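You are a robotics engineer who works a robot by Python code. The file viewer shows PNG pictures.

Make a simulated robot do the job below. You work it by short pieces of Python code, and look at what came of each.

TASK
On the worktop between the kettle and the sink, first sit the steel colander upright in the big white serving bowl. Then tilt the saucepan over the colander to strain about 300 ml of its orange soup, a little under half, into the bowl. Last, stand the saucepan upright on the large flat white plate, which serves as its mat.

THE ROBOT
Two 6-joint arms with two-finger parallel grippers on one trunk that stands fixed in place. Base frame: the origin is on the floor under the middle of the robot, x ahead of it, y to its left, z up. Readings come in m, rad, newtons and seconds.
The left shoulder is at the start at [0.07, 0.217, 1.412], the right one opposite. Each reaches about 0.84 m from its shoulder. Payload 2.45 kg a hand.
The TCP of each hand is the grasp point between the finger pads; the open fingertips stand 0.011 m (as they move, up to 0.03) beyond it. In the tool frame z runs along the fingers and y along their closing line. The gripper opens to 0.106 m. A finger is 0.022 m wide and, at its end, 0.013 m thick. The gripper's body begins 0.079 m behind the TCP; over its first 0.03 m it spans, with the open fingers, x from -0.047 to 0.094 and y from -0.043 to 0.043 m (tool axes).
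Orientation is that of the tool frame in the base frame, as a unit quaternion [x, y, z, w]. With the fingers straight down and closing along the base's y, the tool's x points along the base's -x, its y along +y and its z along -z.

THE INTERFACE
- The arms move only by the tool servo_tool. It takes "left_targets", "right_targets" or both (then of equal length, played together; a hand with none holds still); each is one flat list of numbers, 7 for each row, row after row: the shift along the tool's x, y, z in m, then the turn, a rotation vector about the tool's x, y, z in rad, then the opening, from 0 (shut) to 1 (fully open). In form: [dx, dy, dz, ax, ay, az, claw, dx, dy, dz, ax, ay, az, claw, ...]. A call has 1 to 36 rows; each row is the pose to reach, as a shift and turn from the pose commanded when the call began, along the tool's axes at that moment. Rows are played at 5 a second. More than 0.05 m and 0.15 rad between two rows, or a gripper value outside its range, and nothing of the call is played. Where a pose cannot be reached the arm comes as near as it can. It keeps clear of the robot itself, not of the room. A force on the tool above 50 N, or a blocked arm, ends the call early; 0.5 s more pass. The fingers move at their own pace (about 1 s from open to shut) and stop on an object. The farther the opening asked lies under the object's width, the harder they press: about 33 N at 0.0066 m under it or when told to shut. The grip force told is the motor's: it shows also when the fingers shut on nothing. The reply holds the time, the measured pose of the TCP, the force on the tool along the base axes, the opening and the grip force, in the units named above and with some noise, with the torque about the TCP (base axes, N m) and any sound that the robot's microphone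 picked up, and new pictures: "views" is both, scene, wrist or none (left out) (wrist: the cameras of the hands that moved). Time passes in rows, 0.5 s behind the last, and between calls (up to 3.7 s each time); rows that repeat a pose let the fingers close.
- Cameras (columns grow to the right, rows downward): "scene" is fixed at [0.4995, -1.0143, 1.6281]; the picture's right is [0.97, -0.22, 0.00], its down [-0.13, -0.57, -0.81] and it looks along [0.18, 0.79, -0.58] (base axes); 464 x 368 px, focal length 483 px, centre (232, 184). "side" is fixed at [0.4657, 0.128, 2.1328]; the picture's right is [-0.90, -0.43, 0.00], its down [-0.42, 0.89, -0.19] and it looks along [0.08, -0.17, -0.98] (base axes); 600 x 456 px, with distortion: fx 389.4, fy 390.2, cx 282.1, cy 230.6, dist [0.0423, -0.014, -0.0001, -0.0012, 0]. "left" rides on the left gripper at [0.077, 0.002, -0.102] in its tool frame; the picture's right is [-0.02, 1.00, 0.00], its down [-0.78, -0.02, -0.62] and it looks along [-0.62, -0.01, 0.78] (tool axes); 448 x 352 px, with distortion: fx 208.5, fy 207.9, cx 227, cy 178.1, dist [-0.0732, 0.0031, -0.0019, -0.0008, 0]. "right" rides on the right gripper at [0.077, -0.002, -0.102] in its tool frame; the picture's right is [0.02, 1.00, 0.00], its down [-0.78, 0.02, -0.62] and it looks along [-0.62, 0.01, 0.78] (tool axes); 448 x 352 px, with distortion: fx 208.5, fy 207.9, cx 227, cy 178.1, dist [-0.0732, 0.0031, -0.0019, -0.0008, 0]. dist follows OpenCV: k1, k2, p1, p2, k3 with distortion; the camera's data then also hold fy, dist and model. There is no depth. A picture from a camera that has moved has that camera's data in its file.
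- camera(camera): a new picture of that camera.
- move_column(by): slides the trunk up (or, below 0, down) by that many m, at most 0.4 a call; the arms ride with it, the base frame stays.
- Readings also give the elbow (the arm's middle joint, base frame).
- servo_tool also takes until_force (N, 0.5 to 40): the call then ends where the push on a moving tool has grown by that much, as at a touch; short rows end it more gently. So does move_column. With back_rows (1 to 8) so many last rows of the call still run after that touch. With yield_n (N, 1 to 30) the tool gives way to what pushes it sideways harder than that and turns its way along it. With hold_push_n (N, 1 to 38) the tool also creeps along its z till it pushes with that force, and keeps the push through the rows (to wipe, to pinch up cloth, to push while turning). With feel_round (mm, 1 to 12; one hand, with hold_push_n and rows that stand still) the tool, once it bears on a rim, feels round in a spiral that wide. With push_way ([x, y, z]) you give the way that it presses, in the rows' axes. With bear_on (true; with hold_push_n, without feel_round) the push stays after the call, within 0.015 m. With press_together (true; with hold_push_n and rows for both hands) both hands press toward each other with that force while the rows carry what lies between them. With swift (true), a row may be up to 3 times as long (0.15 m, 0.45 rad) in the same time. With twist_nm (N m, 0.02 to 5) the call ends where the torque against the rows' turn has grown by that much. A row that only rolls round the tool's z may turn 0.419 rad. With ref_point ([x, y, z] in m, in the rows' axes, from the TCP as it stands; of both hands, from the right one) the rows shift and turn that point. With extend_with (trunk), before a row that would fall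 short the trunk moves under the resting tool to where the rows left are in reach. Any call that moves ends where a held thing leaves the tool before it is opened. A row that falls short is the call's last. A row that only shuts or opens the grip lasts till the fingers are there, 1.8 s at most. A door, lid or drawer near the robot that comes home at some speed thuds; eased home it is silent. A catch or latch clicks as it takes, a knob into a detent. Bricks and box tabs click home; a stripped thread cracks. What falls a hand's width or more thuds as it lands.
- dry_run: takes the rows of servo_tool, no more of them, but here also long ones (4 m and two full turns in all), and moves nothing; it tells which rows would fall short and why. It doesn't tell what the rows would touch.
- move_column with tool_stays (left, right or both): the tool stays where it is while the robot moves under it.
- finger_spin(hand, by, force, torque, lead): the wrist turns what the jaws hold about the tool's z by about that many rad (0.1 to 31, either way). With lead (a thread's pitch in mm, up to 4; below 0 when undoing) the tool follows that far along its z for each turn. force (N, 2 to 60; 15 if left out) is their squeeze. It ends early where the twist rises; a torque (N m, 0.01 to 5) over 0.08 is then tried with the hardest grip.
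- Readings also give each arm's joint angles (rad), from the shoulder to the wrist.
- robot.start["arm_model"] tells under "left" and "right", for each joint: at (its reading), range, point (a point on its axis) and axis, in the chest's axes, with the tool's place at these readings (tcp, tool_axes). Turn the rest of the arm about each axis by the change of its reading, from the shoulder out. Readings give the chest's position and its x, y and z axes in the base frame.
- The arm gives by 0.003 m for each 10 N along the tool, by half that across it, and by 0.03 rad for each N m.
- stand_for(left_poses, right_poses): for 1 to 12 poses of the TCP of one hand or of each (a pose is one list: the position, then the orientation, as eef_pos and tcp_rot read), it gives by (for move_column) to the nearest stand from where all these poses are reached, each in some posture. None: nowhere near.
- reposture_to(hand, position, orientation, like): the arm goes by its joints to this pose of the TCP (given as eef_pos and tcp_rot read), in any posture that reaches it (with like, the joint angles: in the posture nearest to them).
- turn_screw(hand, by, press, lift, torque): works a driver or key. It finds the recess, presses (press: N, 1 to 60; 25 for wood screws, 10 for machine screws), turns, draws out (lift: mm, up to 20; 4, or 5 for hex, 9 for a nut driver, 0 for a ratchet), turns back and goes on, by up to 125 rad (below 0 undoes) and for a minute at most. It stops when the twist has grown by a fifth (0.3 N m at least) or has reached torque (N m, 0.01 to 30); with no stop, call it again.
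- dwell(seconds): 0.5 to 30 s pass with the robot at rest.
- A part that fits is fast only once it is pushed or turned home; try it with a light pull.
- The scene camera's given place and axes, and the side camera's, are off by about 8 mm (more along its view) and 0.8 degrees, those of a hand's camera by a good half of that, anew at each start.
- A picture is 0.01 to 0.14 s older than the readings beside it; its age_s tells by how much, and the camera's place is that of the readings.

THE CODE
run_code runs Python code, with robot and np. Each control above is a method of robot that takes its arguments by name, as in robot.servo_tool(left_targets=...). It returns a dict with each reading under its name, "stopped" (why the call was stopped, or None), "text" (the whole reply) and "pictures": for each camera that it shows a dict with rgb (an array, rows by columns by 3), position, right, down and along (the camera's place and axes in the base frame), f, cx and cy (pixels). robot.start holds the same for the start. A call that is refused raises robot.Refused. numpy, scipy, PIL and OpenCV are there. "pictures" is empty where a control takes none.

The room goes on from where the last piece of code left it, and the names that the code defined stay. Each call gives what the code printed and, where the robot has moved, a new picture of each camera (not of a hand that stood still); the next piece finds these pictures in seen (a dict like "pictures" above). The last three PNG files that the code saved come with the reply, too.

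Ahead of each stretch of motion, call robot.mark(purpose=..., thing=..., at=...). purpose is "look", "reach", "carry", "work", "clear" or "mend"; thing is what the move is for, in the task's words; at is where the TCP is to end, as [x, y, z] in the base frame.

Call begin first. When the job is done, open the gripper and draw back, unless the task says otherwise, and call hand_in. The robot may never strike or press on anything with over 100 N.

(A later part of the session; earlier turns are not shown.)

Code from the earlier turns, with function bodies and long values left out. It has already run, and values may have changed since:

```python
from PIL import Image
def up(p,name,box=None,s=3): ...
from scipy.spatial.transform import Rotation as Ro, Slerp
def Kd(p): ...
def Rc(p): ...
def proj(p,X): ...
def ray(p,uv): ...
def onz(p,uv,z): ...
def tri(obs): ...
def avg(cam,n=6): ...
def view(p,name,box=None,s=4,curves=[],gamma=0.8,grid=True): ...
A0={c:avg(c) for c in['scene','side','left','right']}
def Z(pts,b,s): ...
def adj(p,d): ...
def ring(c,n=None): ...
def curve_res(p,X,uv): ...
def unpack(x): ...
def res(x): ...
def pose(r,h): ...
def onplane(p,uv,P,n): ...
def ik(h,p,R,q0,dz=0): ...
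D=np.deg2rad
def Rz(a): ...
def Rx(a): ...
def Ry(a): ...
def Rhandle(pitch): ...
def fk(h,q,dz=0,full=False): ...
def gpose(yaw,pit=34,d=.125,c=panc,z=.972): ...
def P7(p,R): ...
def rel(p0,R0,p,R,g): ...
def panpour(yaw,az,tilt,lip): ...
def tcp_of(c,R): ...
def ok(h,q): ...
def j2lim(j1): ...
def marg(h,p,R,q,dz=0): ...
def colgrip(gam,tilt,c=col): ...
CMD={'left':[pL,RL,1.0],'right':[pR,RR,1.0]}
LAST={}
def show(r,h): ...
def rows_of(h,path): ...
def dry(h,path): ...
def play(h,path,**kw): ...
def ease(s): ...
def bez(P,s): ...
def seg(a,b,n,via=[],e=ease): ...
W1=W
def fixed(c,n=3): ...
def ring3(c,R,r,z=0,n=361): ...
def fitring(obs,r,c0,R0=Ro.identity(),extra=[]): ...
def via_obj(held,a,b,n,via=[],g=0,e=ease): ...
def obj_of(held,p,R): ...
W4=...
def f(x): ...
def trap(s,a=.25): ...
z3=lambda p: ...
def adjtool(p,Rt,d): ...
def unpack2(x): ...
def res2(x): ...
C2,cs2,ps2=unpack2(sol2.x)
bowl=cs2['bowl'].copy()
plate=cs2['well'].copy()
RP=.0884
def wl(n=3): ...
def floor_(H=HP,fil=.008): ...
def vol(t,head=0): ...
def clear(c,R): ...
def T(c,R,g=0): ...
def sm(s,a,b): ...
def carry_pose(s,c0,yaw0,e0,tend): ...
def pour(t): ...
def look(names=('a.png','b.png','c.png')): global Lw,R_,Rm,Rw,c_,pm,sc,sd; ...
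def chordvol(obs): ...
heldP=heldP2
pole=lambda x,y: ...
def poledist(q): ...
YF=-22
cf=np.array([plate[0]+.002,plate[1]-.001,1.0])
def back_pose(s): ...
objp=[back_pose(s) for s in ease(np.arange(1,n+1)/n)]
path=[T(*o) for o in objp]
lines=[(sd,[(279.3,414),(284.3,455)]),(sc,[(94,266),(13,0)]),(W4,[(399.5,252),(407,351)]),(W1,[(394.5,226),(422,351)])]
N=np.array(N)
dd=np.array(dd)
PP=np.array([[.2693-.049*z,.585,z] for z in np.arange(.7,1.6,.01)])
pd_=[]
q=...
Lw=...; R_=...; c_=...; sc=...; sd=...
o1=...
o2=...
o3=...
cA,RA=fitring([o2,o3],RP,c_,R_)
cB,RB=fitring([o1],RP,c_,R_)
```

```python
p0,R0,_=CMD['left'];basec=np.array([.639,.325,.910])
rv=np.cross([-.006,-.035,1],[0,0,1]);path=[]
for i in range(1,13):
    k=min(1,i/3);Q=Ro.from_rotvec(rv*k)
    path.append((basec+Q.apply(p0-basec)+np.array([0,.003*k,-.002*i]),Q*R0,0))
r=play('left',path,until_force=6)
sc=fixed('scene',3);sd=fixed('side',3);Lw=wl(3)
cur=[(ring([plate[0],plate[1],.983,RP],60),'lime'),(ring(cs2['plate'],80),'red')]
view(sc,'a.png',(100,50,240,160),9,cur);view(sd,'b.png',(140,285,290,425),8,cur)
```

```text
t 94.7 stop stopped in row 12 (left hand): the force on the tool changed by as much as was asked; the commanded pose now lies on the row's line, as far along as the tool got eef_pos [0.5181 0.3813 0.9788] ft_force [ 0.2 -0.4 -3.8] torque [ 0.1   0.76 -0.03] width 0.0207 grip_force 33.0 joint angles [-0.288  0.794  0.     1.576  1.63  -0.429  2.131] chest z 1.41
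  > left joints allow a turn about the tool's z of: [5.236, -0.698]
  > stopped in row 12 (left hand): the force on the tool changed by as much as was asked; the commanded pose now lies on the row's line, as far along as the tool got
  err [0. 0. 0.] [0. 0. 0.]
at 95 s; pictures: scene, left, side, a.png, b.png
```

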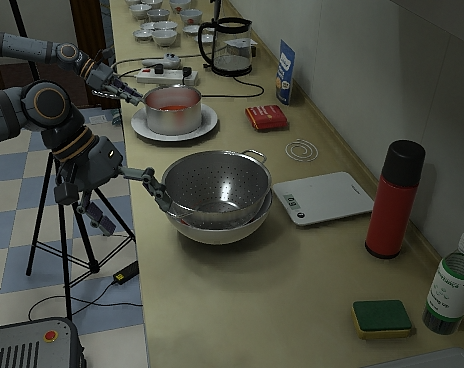

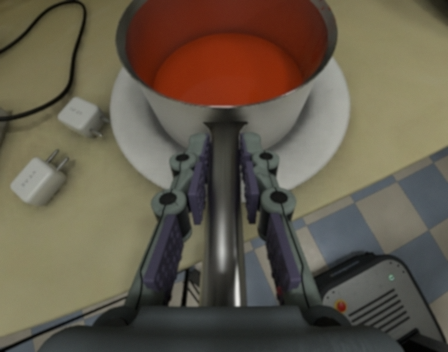

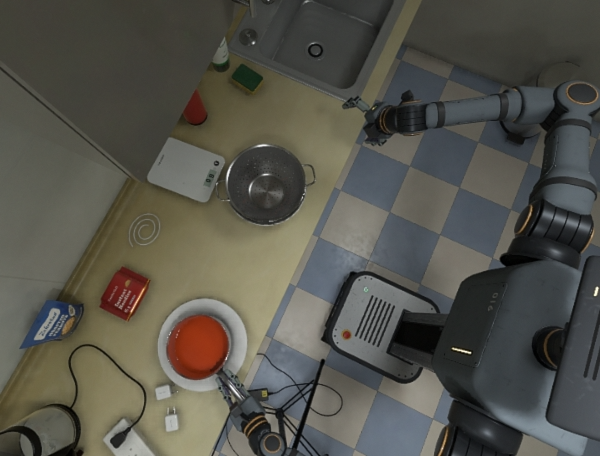

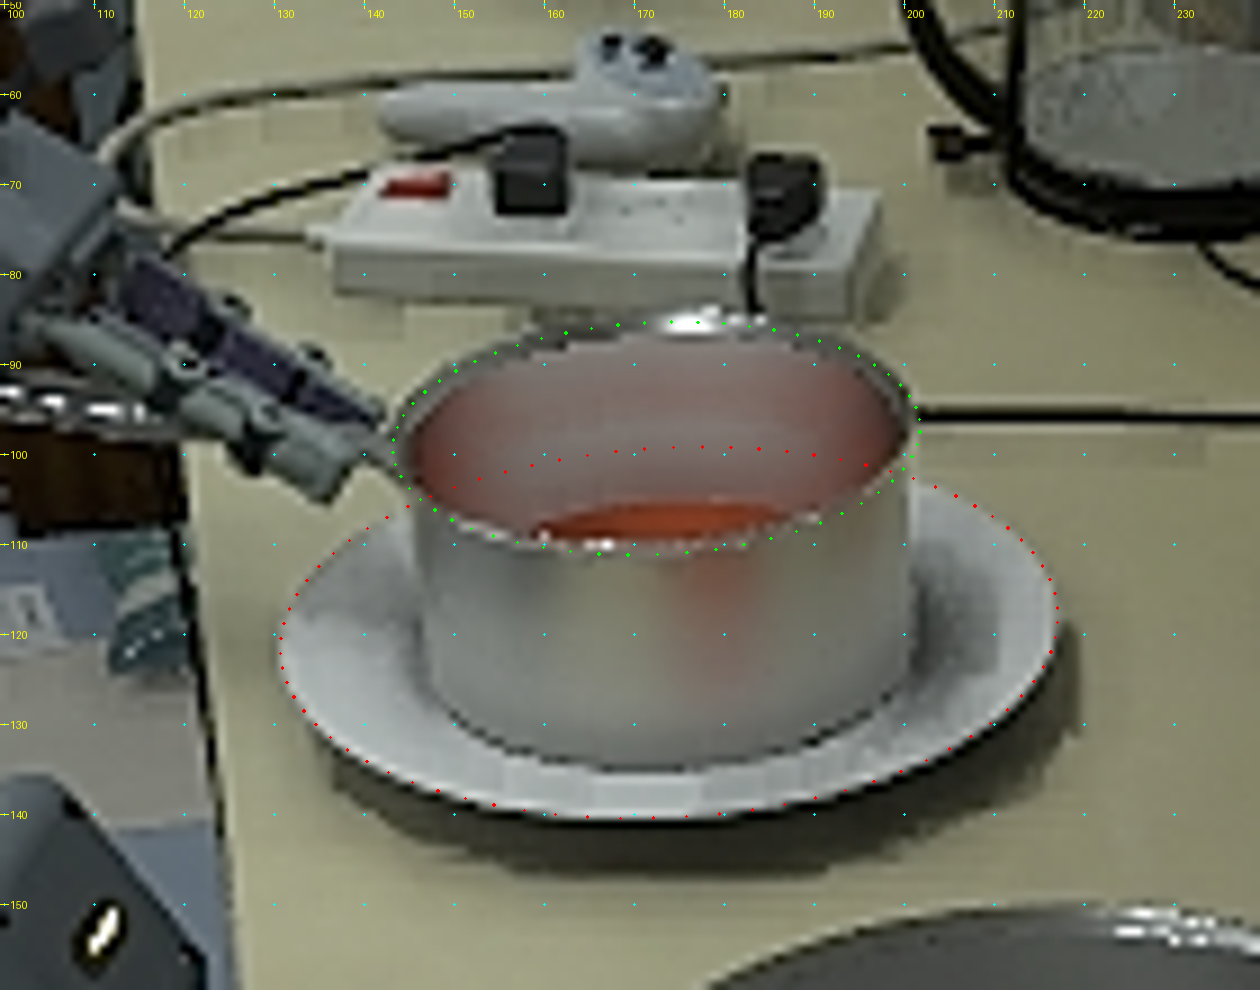

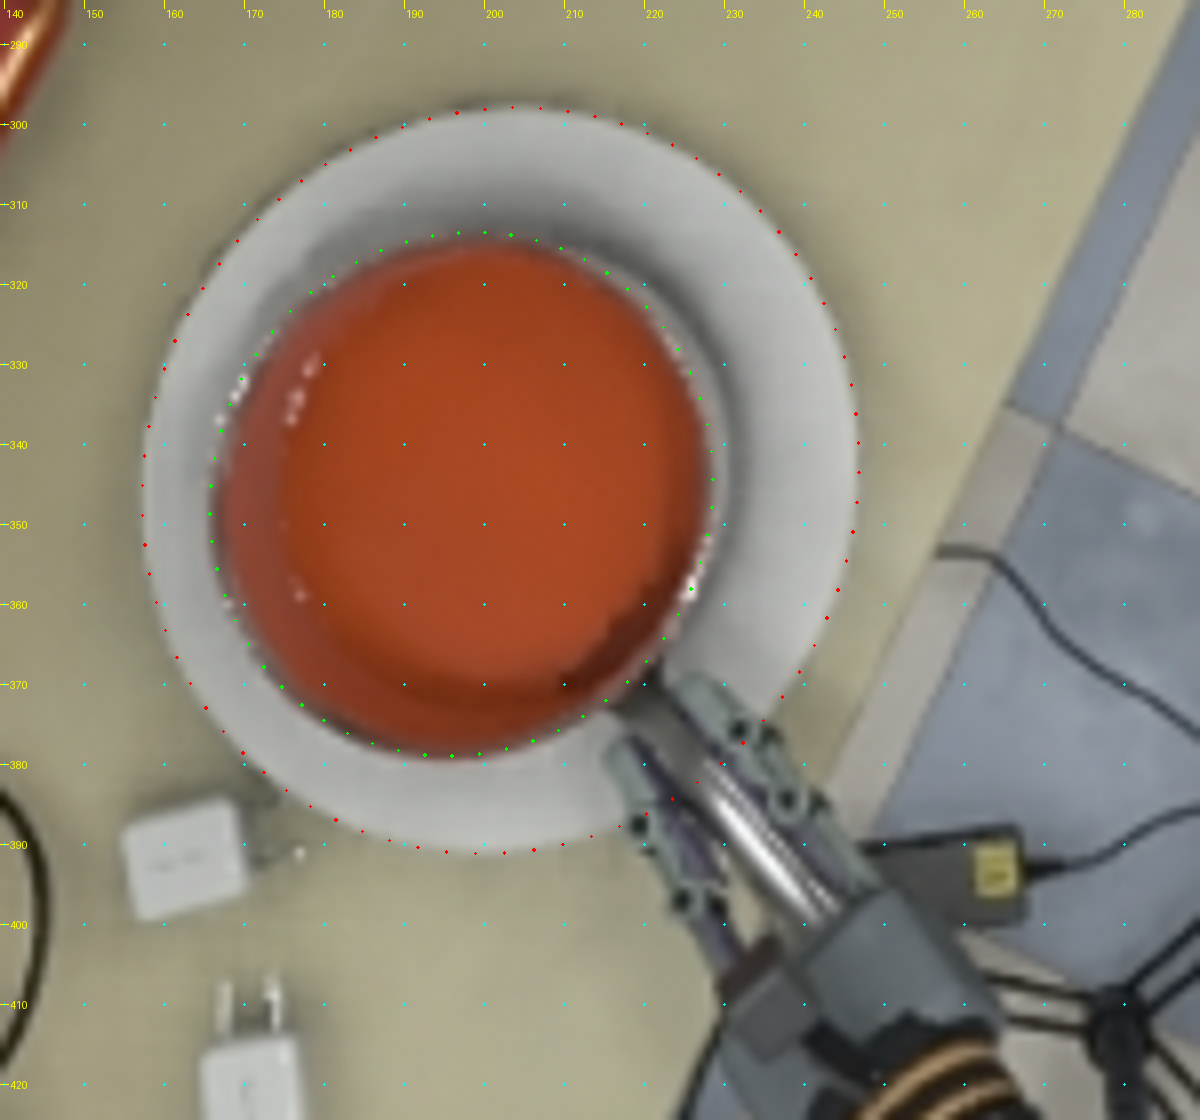

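```python
p0,R0,_=CMD['left']
ax=Rz(YF).apply([0,1,0]);Q=Ro.from_rotvec(ax*D(1.5));piv=np.array([plate[0],plate[1],.894])+Rz(YF).apply([-.075,0,0])
p1=piv+Q.apply(p0-piv)-[0,0,.0005];R1=Q*R0
end=np.array([.505,.365,1.075]);R2=Rz(-5)*Ro.from_rotvec(ax*D(4))*R1
path=seg((p0,R0,0),(p1,R1,0),3)+[(p1,R1,.45)]+seg((p1,R1,.45),(end,R2,1.0),9,via=[p1+[0,0,.05]])
q=np.array(LAST['r']['left_joint angles']);o=[]
for p,R,g in path:
    q,m=marg('left',p,R,q);o.append((m,poledist(q)))
o=np.min(o,0);print(o)
if o[1]>.1 and dry('left',path):
    robot.mark(purpose='clear',thing='saucepan',at=end.tolist())
    r=play('left',path)
    sc=fixed('scene',4);sd=fixed('side',4)
    view(sc,'a.png',(100,60,330,270),6,cur,grid=False);view(sd,'b.png',(120,120,350,410),5,cur+[(ring(bowl,60),'red')],grid=False)
    d=np.abs(sd['rgb'].astype(int)-A0['side']['rgb'].astype(int)).clip(0,63)*4
    Image.fromarray(d.astype(np.uint8)).resize((1200,912)).save('c.png')
```

```text
[-9.      0.0773]
at 95 s; pictures: none, as the robot has not moved
```

```python
q=np.array(LAST['r']['left_joint angles'])
for p,R,g in path:
    q,e,m=ik('left',p,R,q);print(p,q.round(2),round(e,4),round(m,2),round(poledist(q),3))
print(p0,p1,plate,YF)
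```

```text
[0.5186 0.3811 0.979 ] [-0.29  0.81  0.    1.58  1.63 -0.43  2.15] 0.0 0.85 0.133
[0.5197 0.3807 0.9795] [-0.28  0.81  0.    1.58  1.58 -0.44  2.19] 0.0 0.81 0.133
[0.5202 0.3805 0.9798] [-0.28  0.81  0.    1.59  1.56 -0.45  2.21] 0.0 0.79 0.133
[0.5202 0.3805 0.9798] [-0.28  0.81  0.    1.59  1.56 -0.45  2.21] 0.0 0.79 0.133
[0.5202 0.3804 0.9828] [-0.28  0.82  0.    1.59  1.56 -0.45  2.23] 0.0 0.77 0.132
[0.52   0.3802 0.9914] [-0.3   0.85  0.    1.62  1.55 -0.45  2.27] 0.0 0.73 0.128
[0.5192 0.3795 1.0045] [-0.31  0.91  0.    1.66  1.54 -0.45  2.33] 0.0 0.67 0.123
[0.5176 0.3778 1.0203] [-0.34  0.98  0.    1.71  1.55 -0.43  2.4 ] 0.0 0.61 0.116
[0.515  0.3751 1.0368] [-0.38  1.08  0.    1.76  1.57 -0.4   2.46] 0.0 0.54 0.108
[0.5116 0.3718 1.0521] [-0.44  1.2   0.    1.81  1.61 -0.34  2.52] 0.0 0.48 0.099
[0.5083 0.3684 1.0644] [-0.51  1.34  0.    1.85  1.71 -0.25  2.54] 0.0 0.47 0.09
[0.5059 0.3659 1.0723] [-0.64  1.57  0.    1.88  2.41 -0.08  2.01] 0.0005 0.45 0.077
[0.505 0.365 1.075] [-0.64  1.57  0.    1.88  2.33 -0.09  2.09] 0.0025 0.52 0.077
[0.5181 0.3813 0.9788] [0.5202 0.3805 0.9798] [0.639  0.3272 0.8929 0.077 ] -22
at 95 s; pictures: none, as the robot has not moved
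```

```python
end=np.array([.535,.27,1.10]);R2=Rz(-8)*Ro.from_rotvec(ax*D(6))*R1
path=seg((p0,R0,0),(p1,R1,0),3)+[(p1,R1,.45)]+seg((p1,R1,.45),(end,R2,1.0),11,via=[p1+[0,0,.05],p1+[.008,-.03,.095]])
q=np.array(LAST['r']['left_joint angles']);o=[]
for p,R,g in path:
    q,m=marg('left',p,R,q);o.append((m,poledist(q)));print(p,q.round(2),round(m,2),round(poledist(q),3))
o=np.min(o,0);print(o)
if o[0]>.05 and o[1]>.11 and dry('left',path):
    robot.mark(purpose='clear',thing='saucepan',at=end.tolist())
    r=play('left',path)
    sc=fixed('scene',4);sd=fixed('side',4)
    view(sc,'a.png',(100,60,330,270),6,cur,grid=False);view(sd,'b.png',(120,120,350,410),5,cur+[(ring(bowl,60),'red')],grid=False)
    d=np.abs(sd['rgb'].astype(int)-A0['side']['rgb'].astype(int)).clip(0,63)*4
    Image.fromarray(d.astype(np.uint8)).resize((1200,912)).save('c.png')
```

```text
[0.5186 0.3811 0.979 ] [-0.29  0.81  0.    1.58  1.63 -0.43  2.15] 0.56 0.133
[0.5197 0.3807 0.9795] [-0.28  0.81  0.    1.58  1.58 -0.44  2.19] 0.57 0.133
[0.5202 0.3805 0.9798] [-0.28  0.81  0.    1.59  1.56 -0.45  2.21] 0.57 0.133
[0.5202 0.3805 0.9798] [-0.28  0.81  0.    1.59  1.56 -0.45  2.21] 0.57 0.133
[0.5202 0.3804 0.9828] [-0.28  0.82  0.    1.59  1.56 -0.45  2.23] 0.57 0.132
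[0.5203 0.3799 0.9916] [-0.29  0.85  0.    1.62  1.55 -0.45  2.27] 0.59 0.129
[0.5208 0.3777 1.0051] [-0.31  0.9   0.    1.66  1.53 -0.46  2.34] 0.61 0.124
[0.522  0.3723 1.022 ] [-0.32  0.96  0.    1.71  1.49 -0.46  2.43] 0.58 0.12
[0.5239 0.3623 1.0402] [-0.32  1.01  0.    1.77  1.44 -0.48  2.54] 0.47 0.118
[0.5263 0.3473 1.0578] [-0.31  1.04  0.    1.83  1.36 -0.51  2.65] 0.35 0.119
[0.5289 0.3281 1.0732] [-0.27  1.03  0.    1.89  1.27 -0.58  2.75] 0.25 0.126
[0.5314 0.3073 1.0852] [-0.22  0.97  0.    1.94  1.18 -0.68  2.81] 0.19 0.136
[0.5334 0.2882 1.0936] [-0.18  0.9   0.    1.97  1.1  -0.77  2.85] 0.15 0.149
[0.5346 0.2748 1.0984] [-0.15  0.84  0.    2.    1.05 -0.84  2.86] 0.14 0.161
[0.535 0.27  1.1  ] [-0.14  0.82  0.    2.    1.03 -0.86  2.86] 0.14 0.165
[0.14  0.118]
n 15 max step 0.0247 0.025
every row is in reach
t 99.5 stop None eef_pos [0.5371 0.2682 1.0939] ft_force [ 0.4 -0.4  0.2] torque [-0.03 -0.02 -0.02] width 0.1049 grip_force 0.1 joint angles [-0.105  0.756  0.     1.986  0.983 -0.92   2.834] chest z 1.4117
  > left joints allow a turn about the tool's z of: [5.76, -0.175]
  err [ 0.0021 -0.0018 -0.0061] [ 0.0175  0.0149 -0.0014]
at 99 s; pictures: scene, left, side, a.png, b.png, c.png
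```

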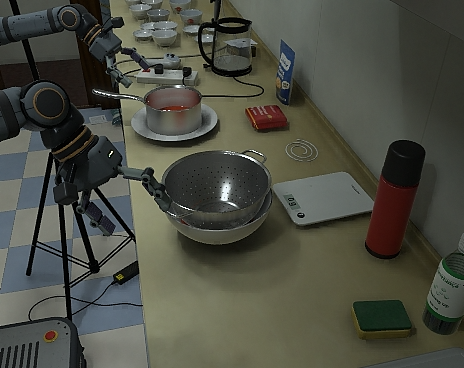

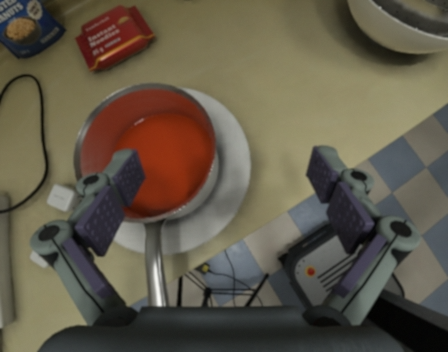

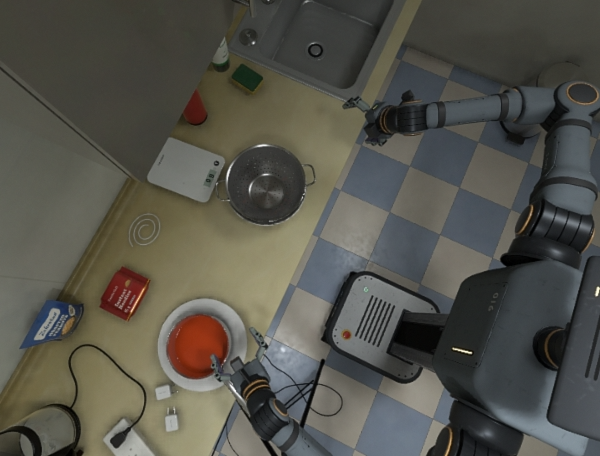

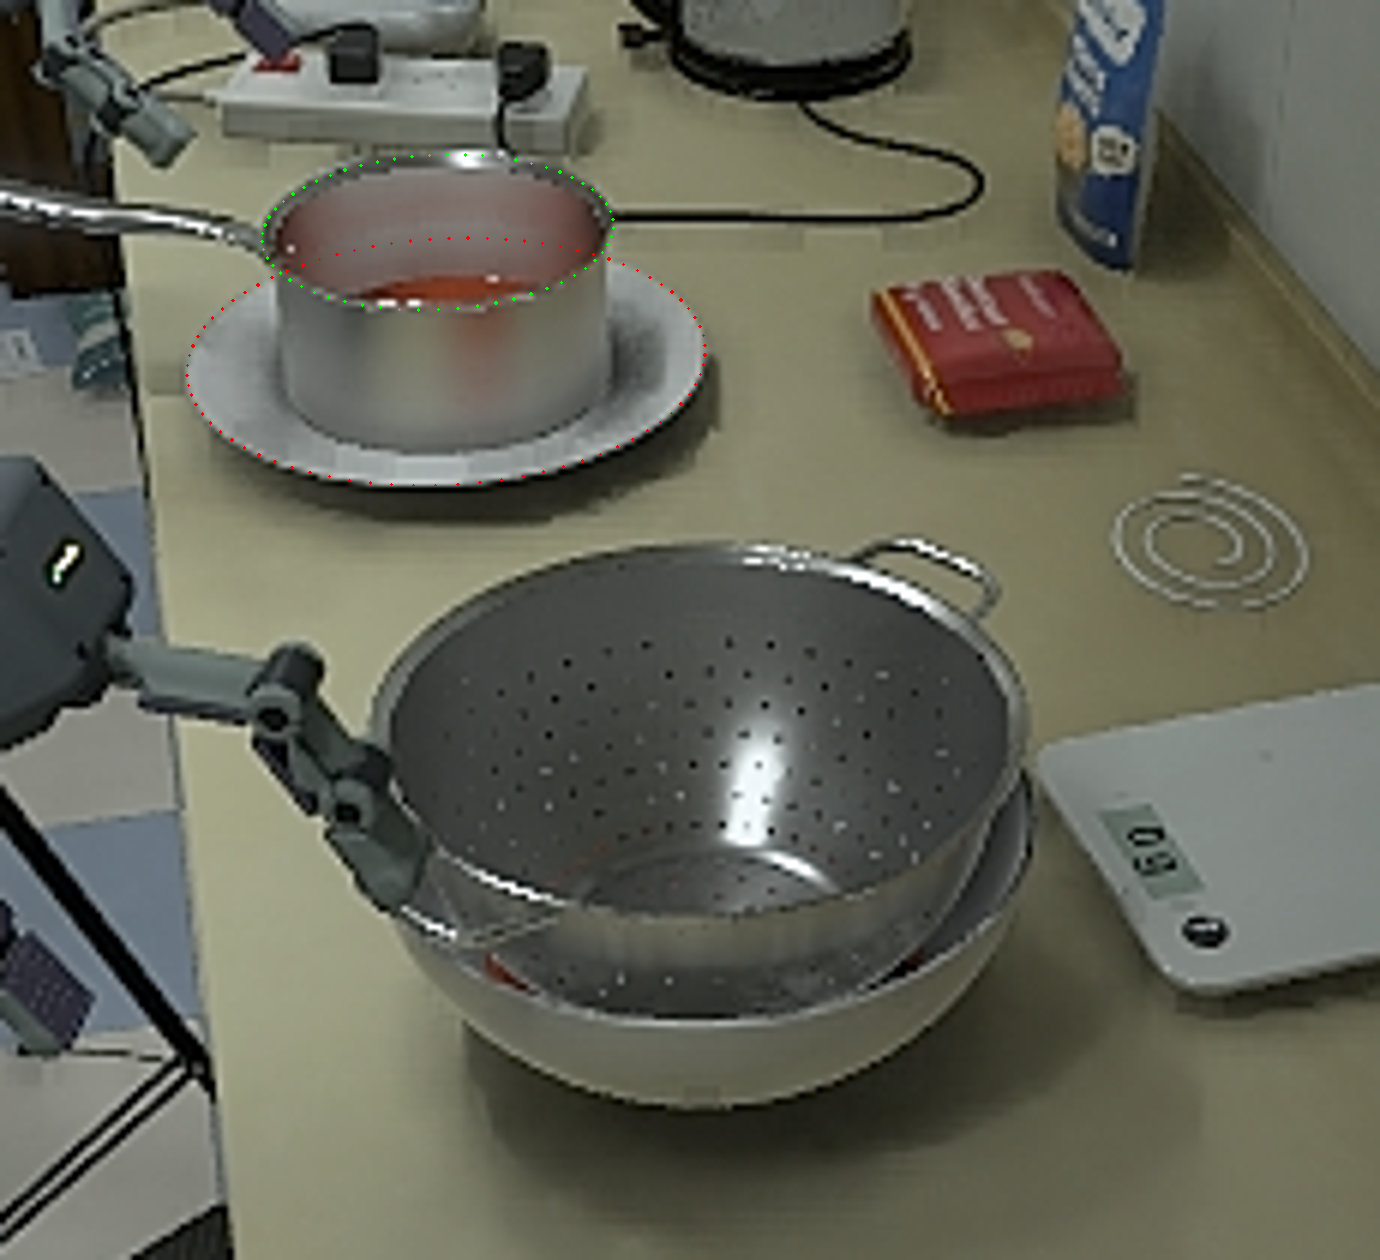

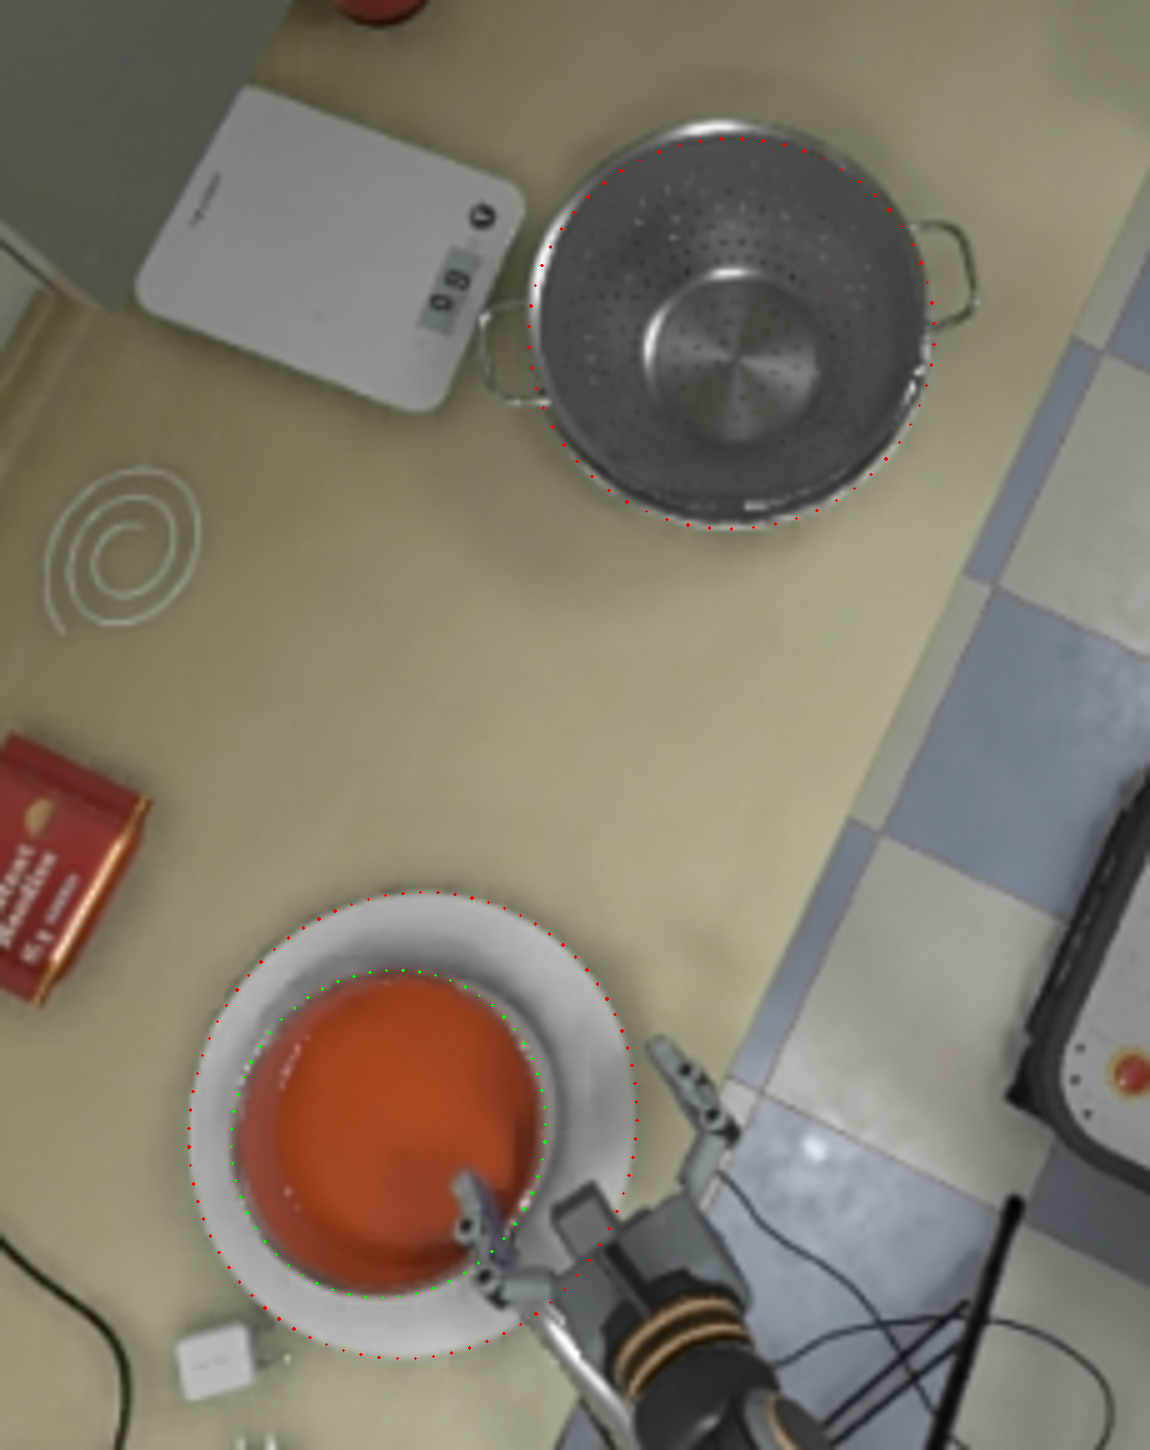

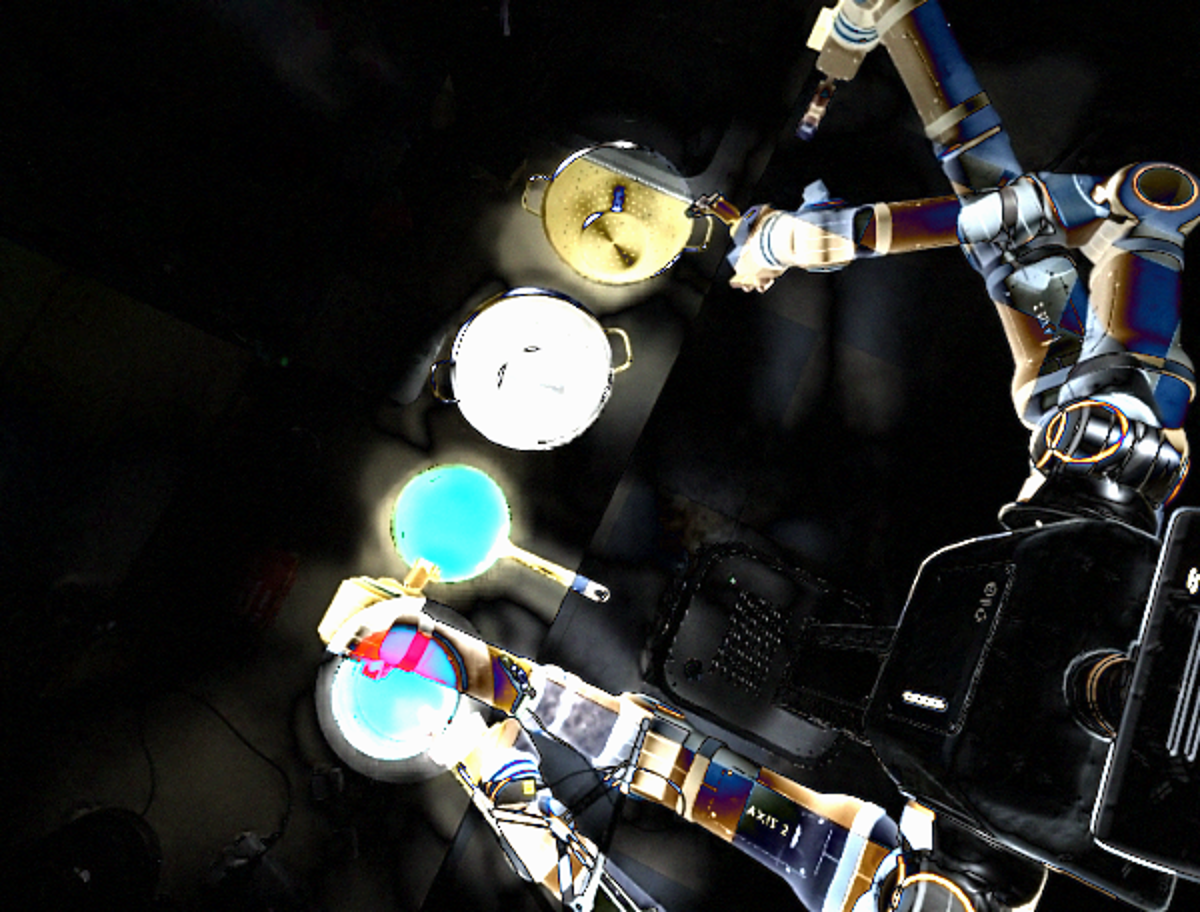

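Request:
hand_in()

```text
Handed in.
```

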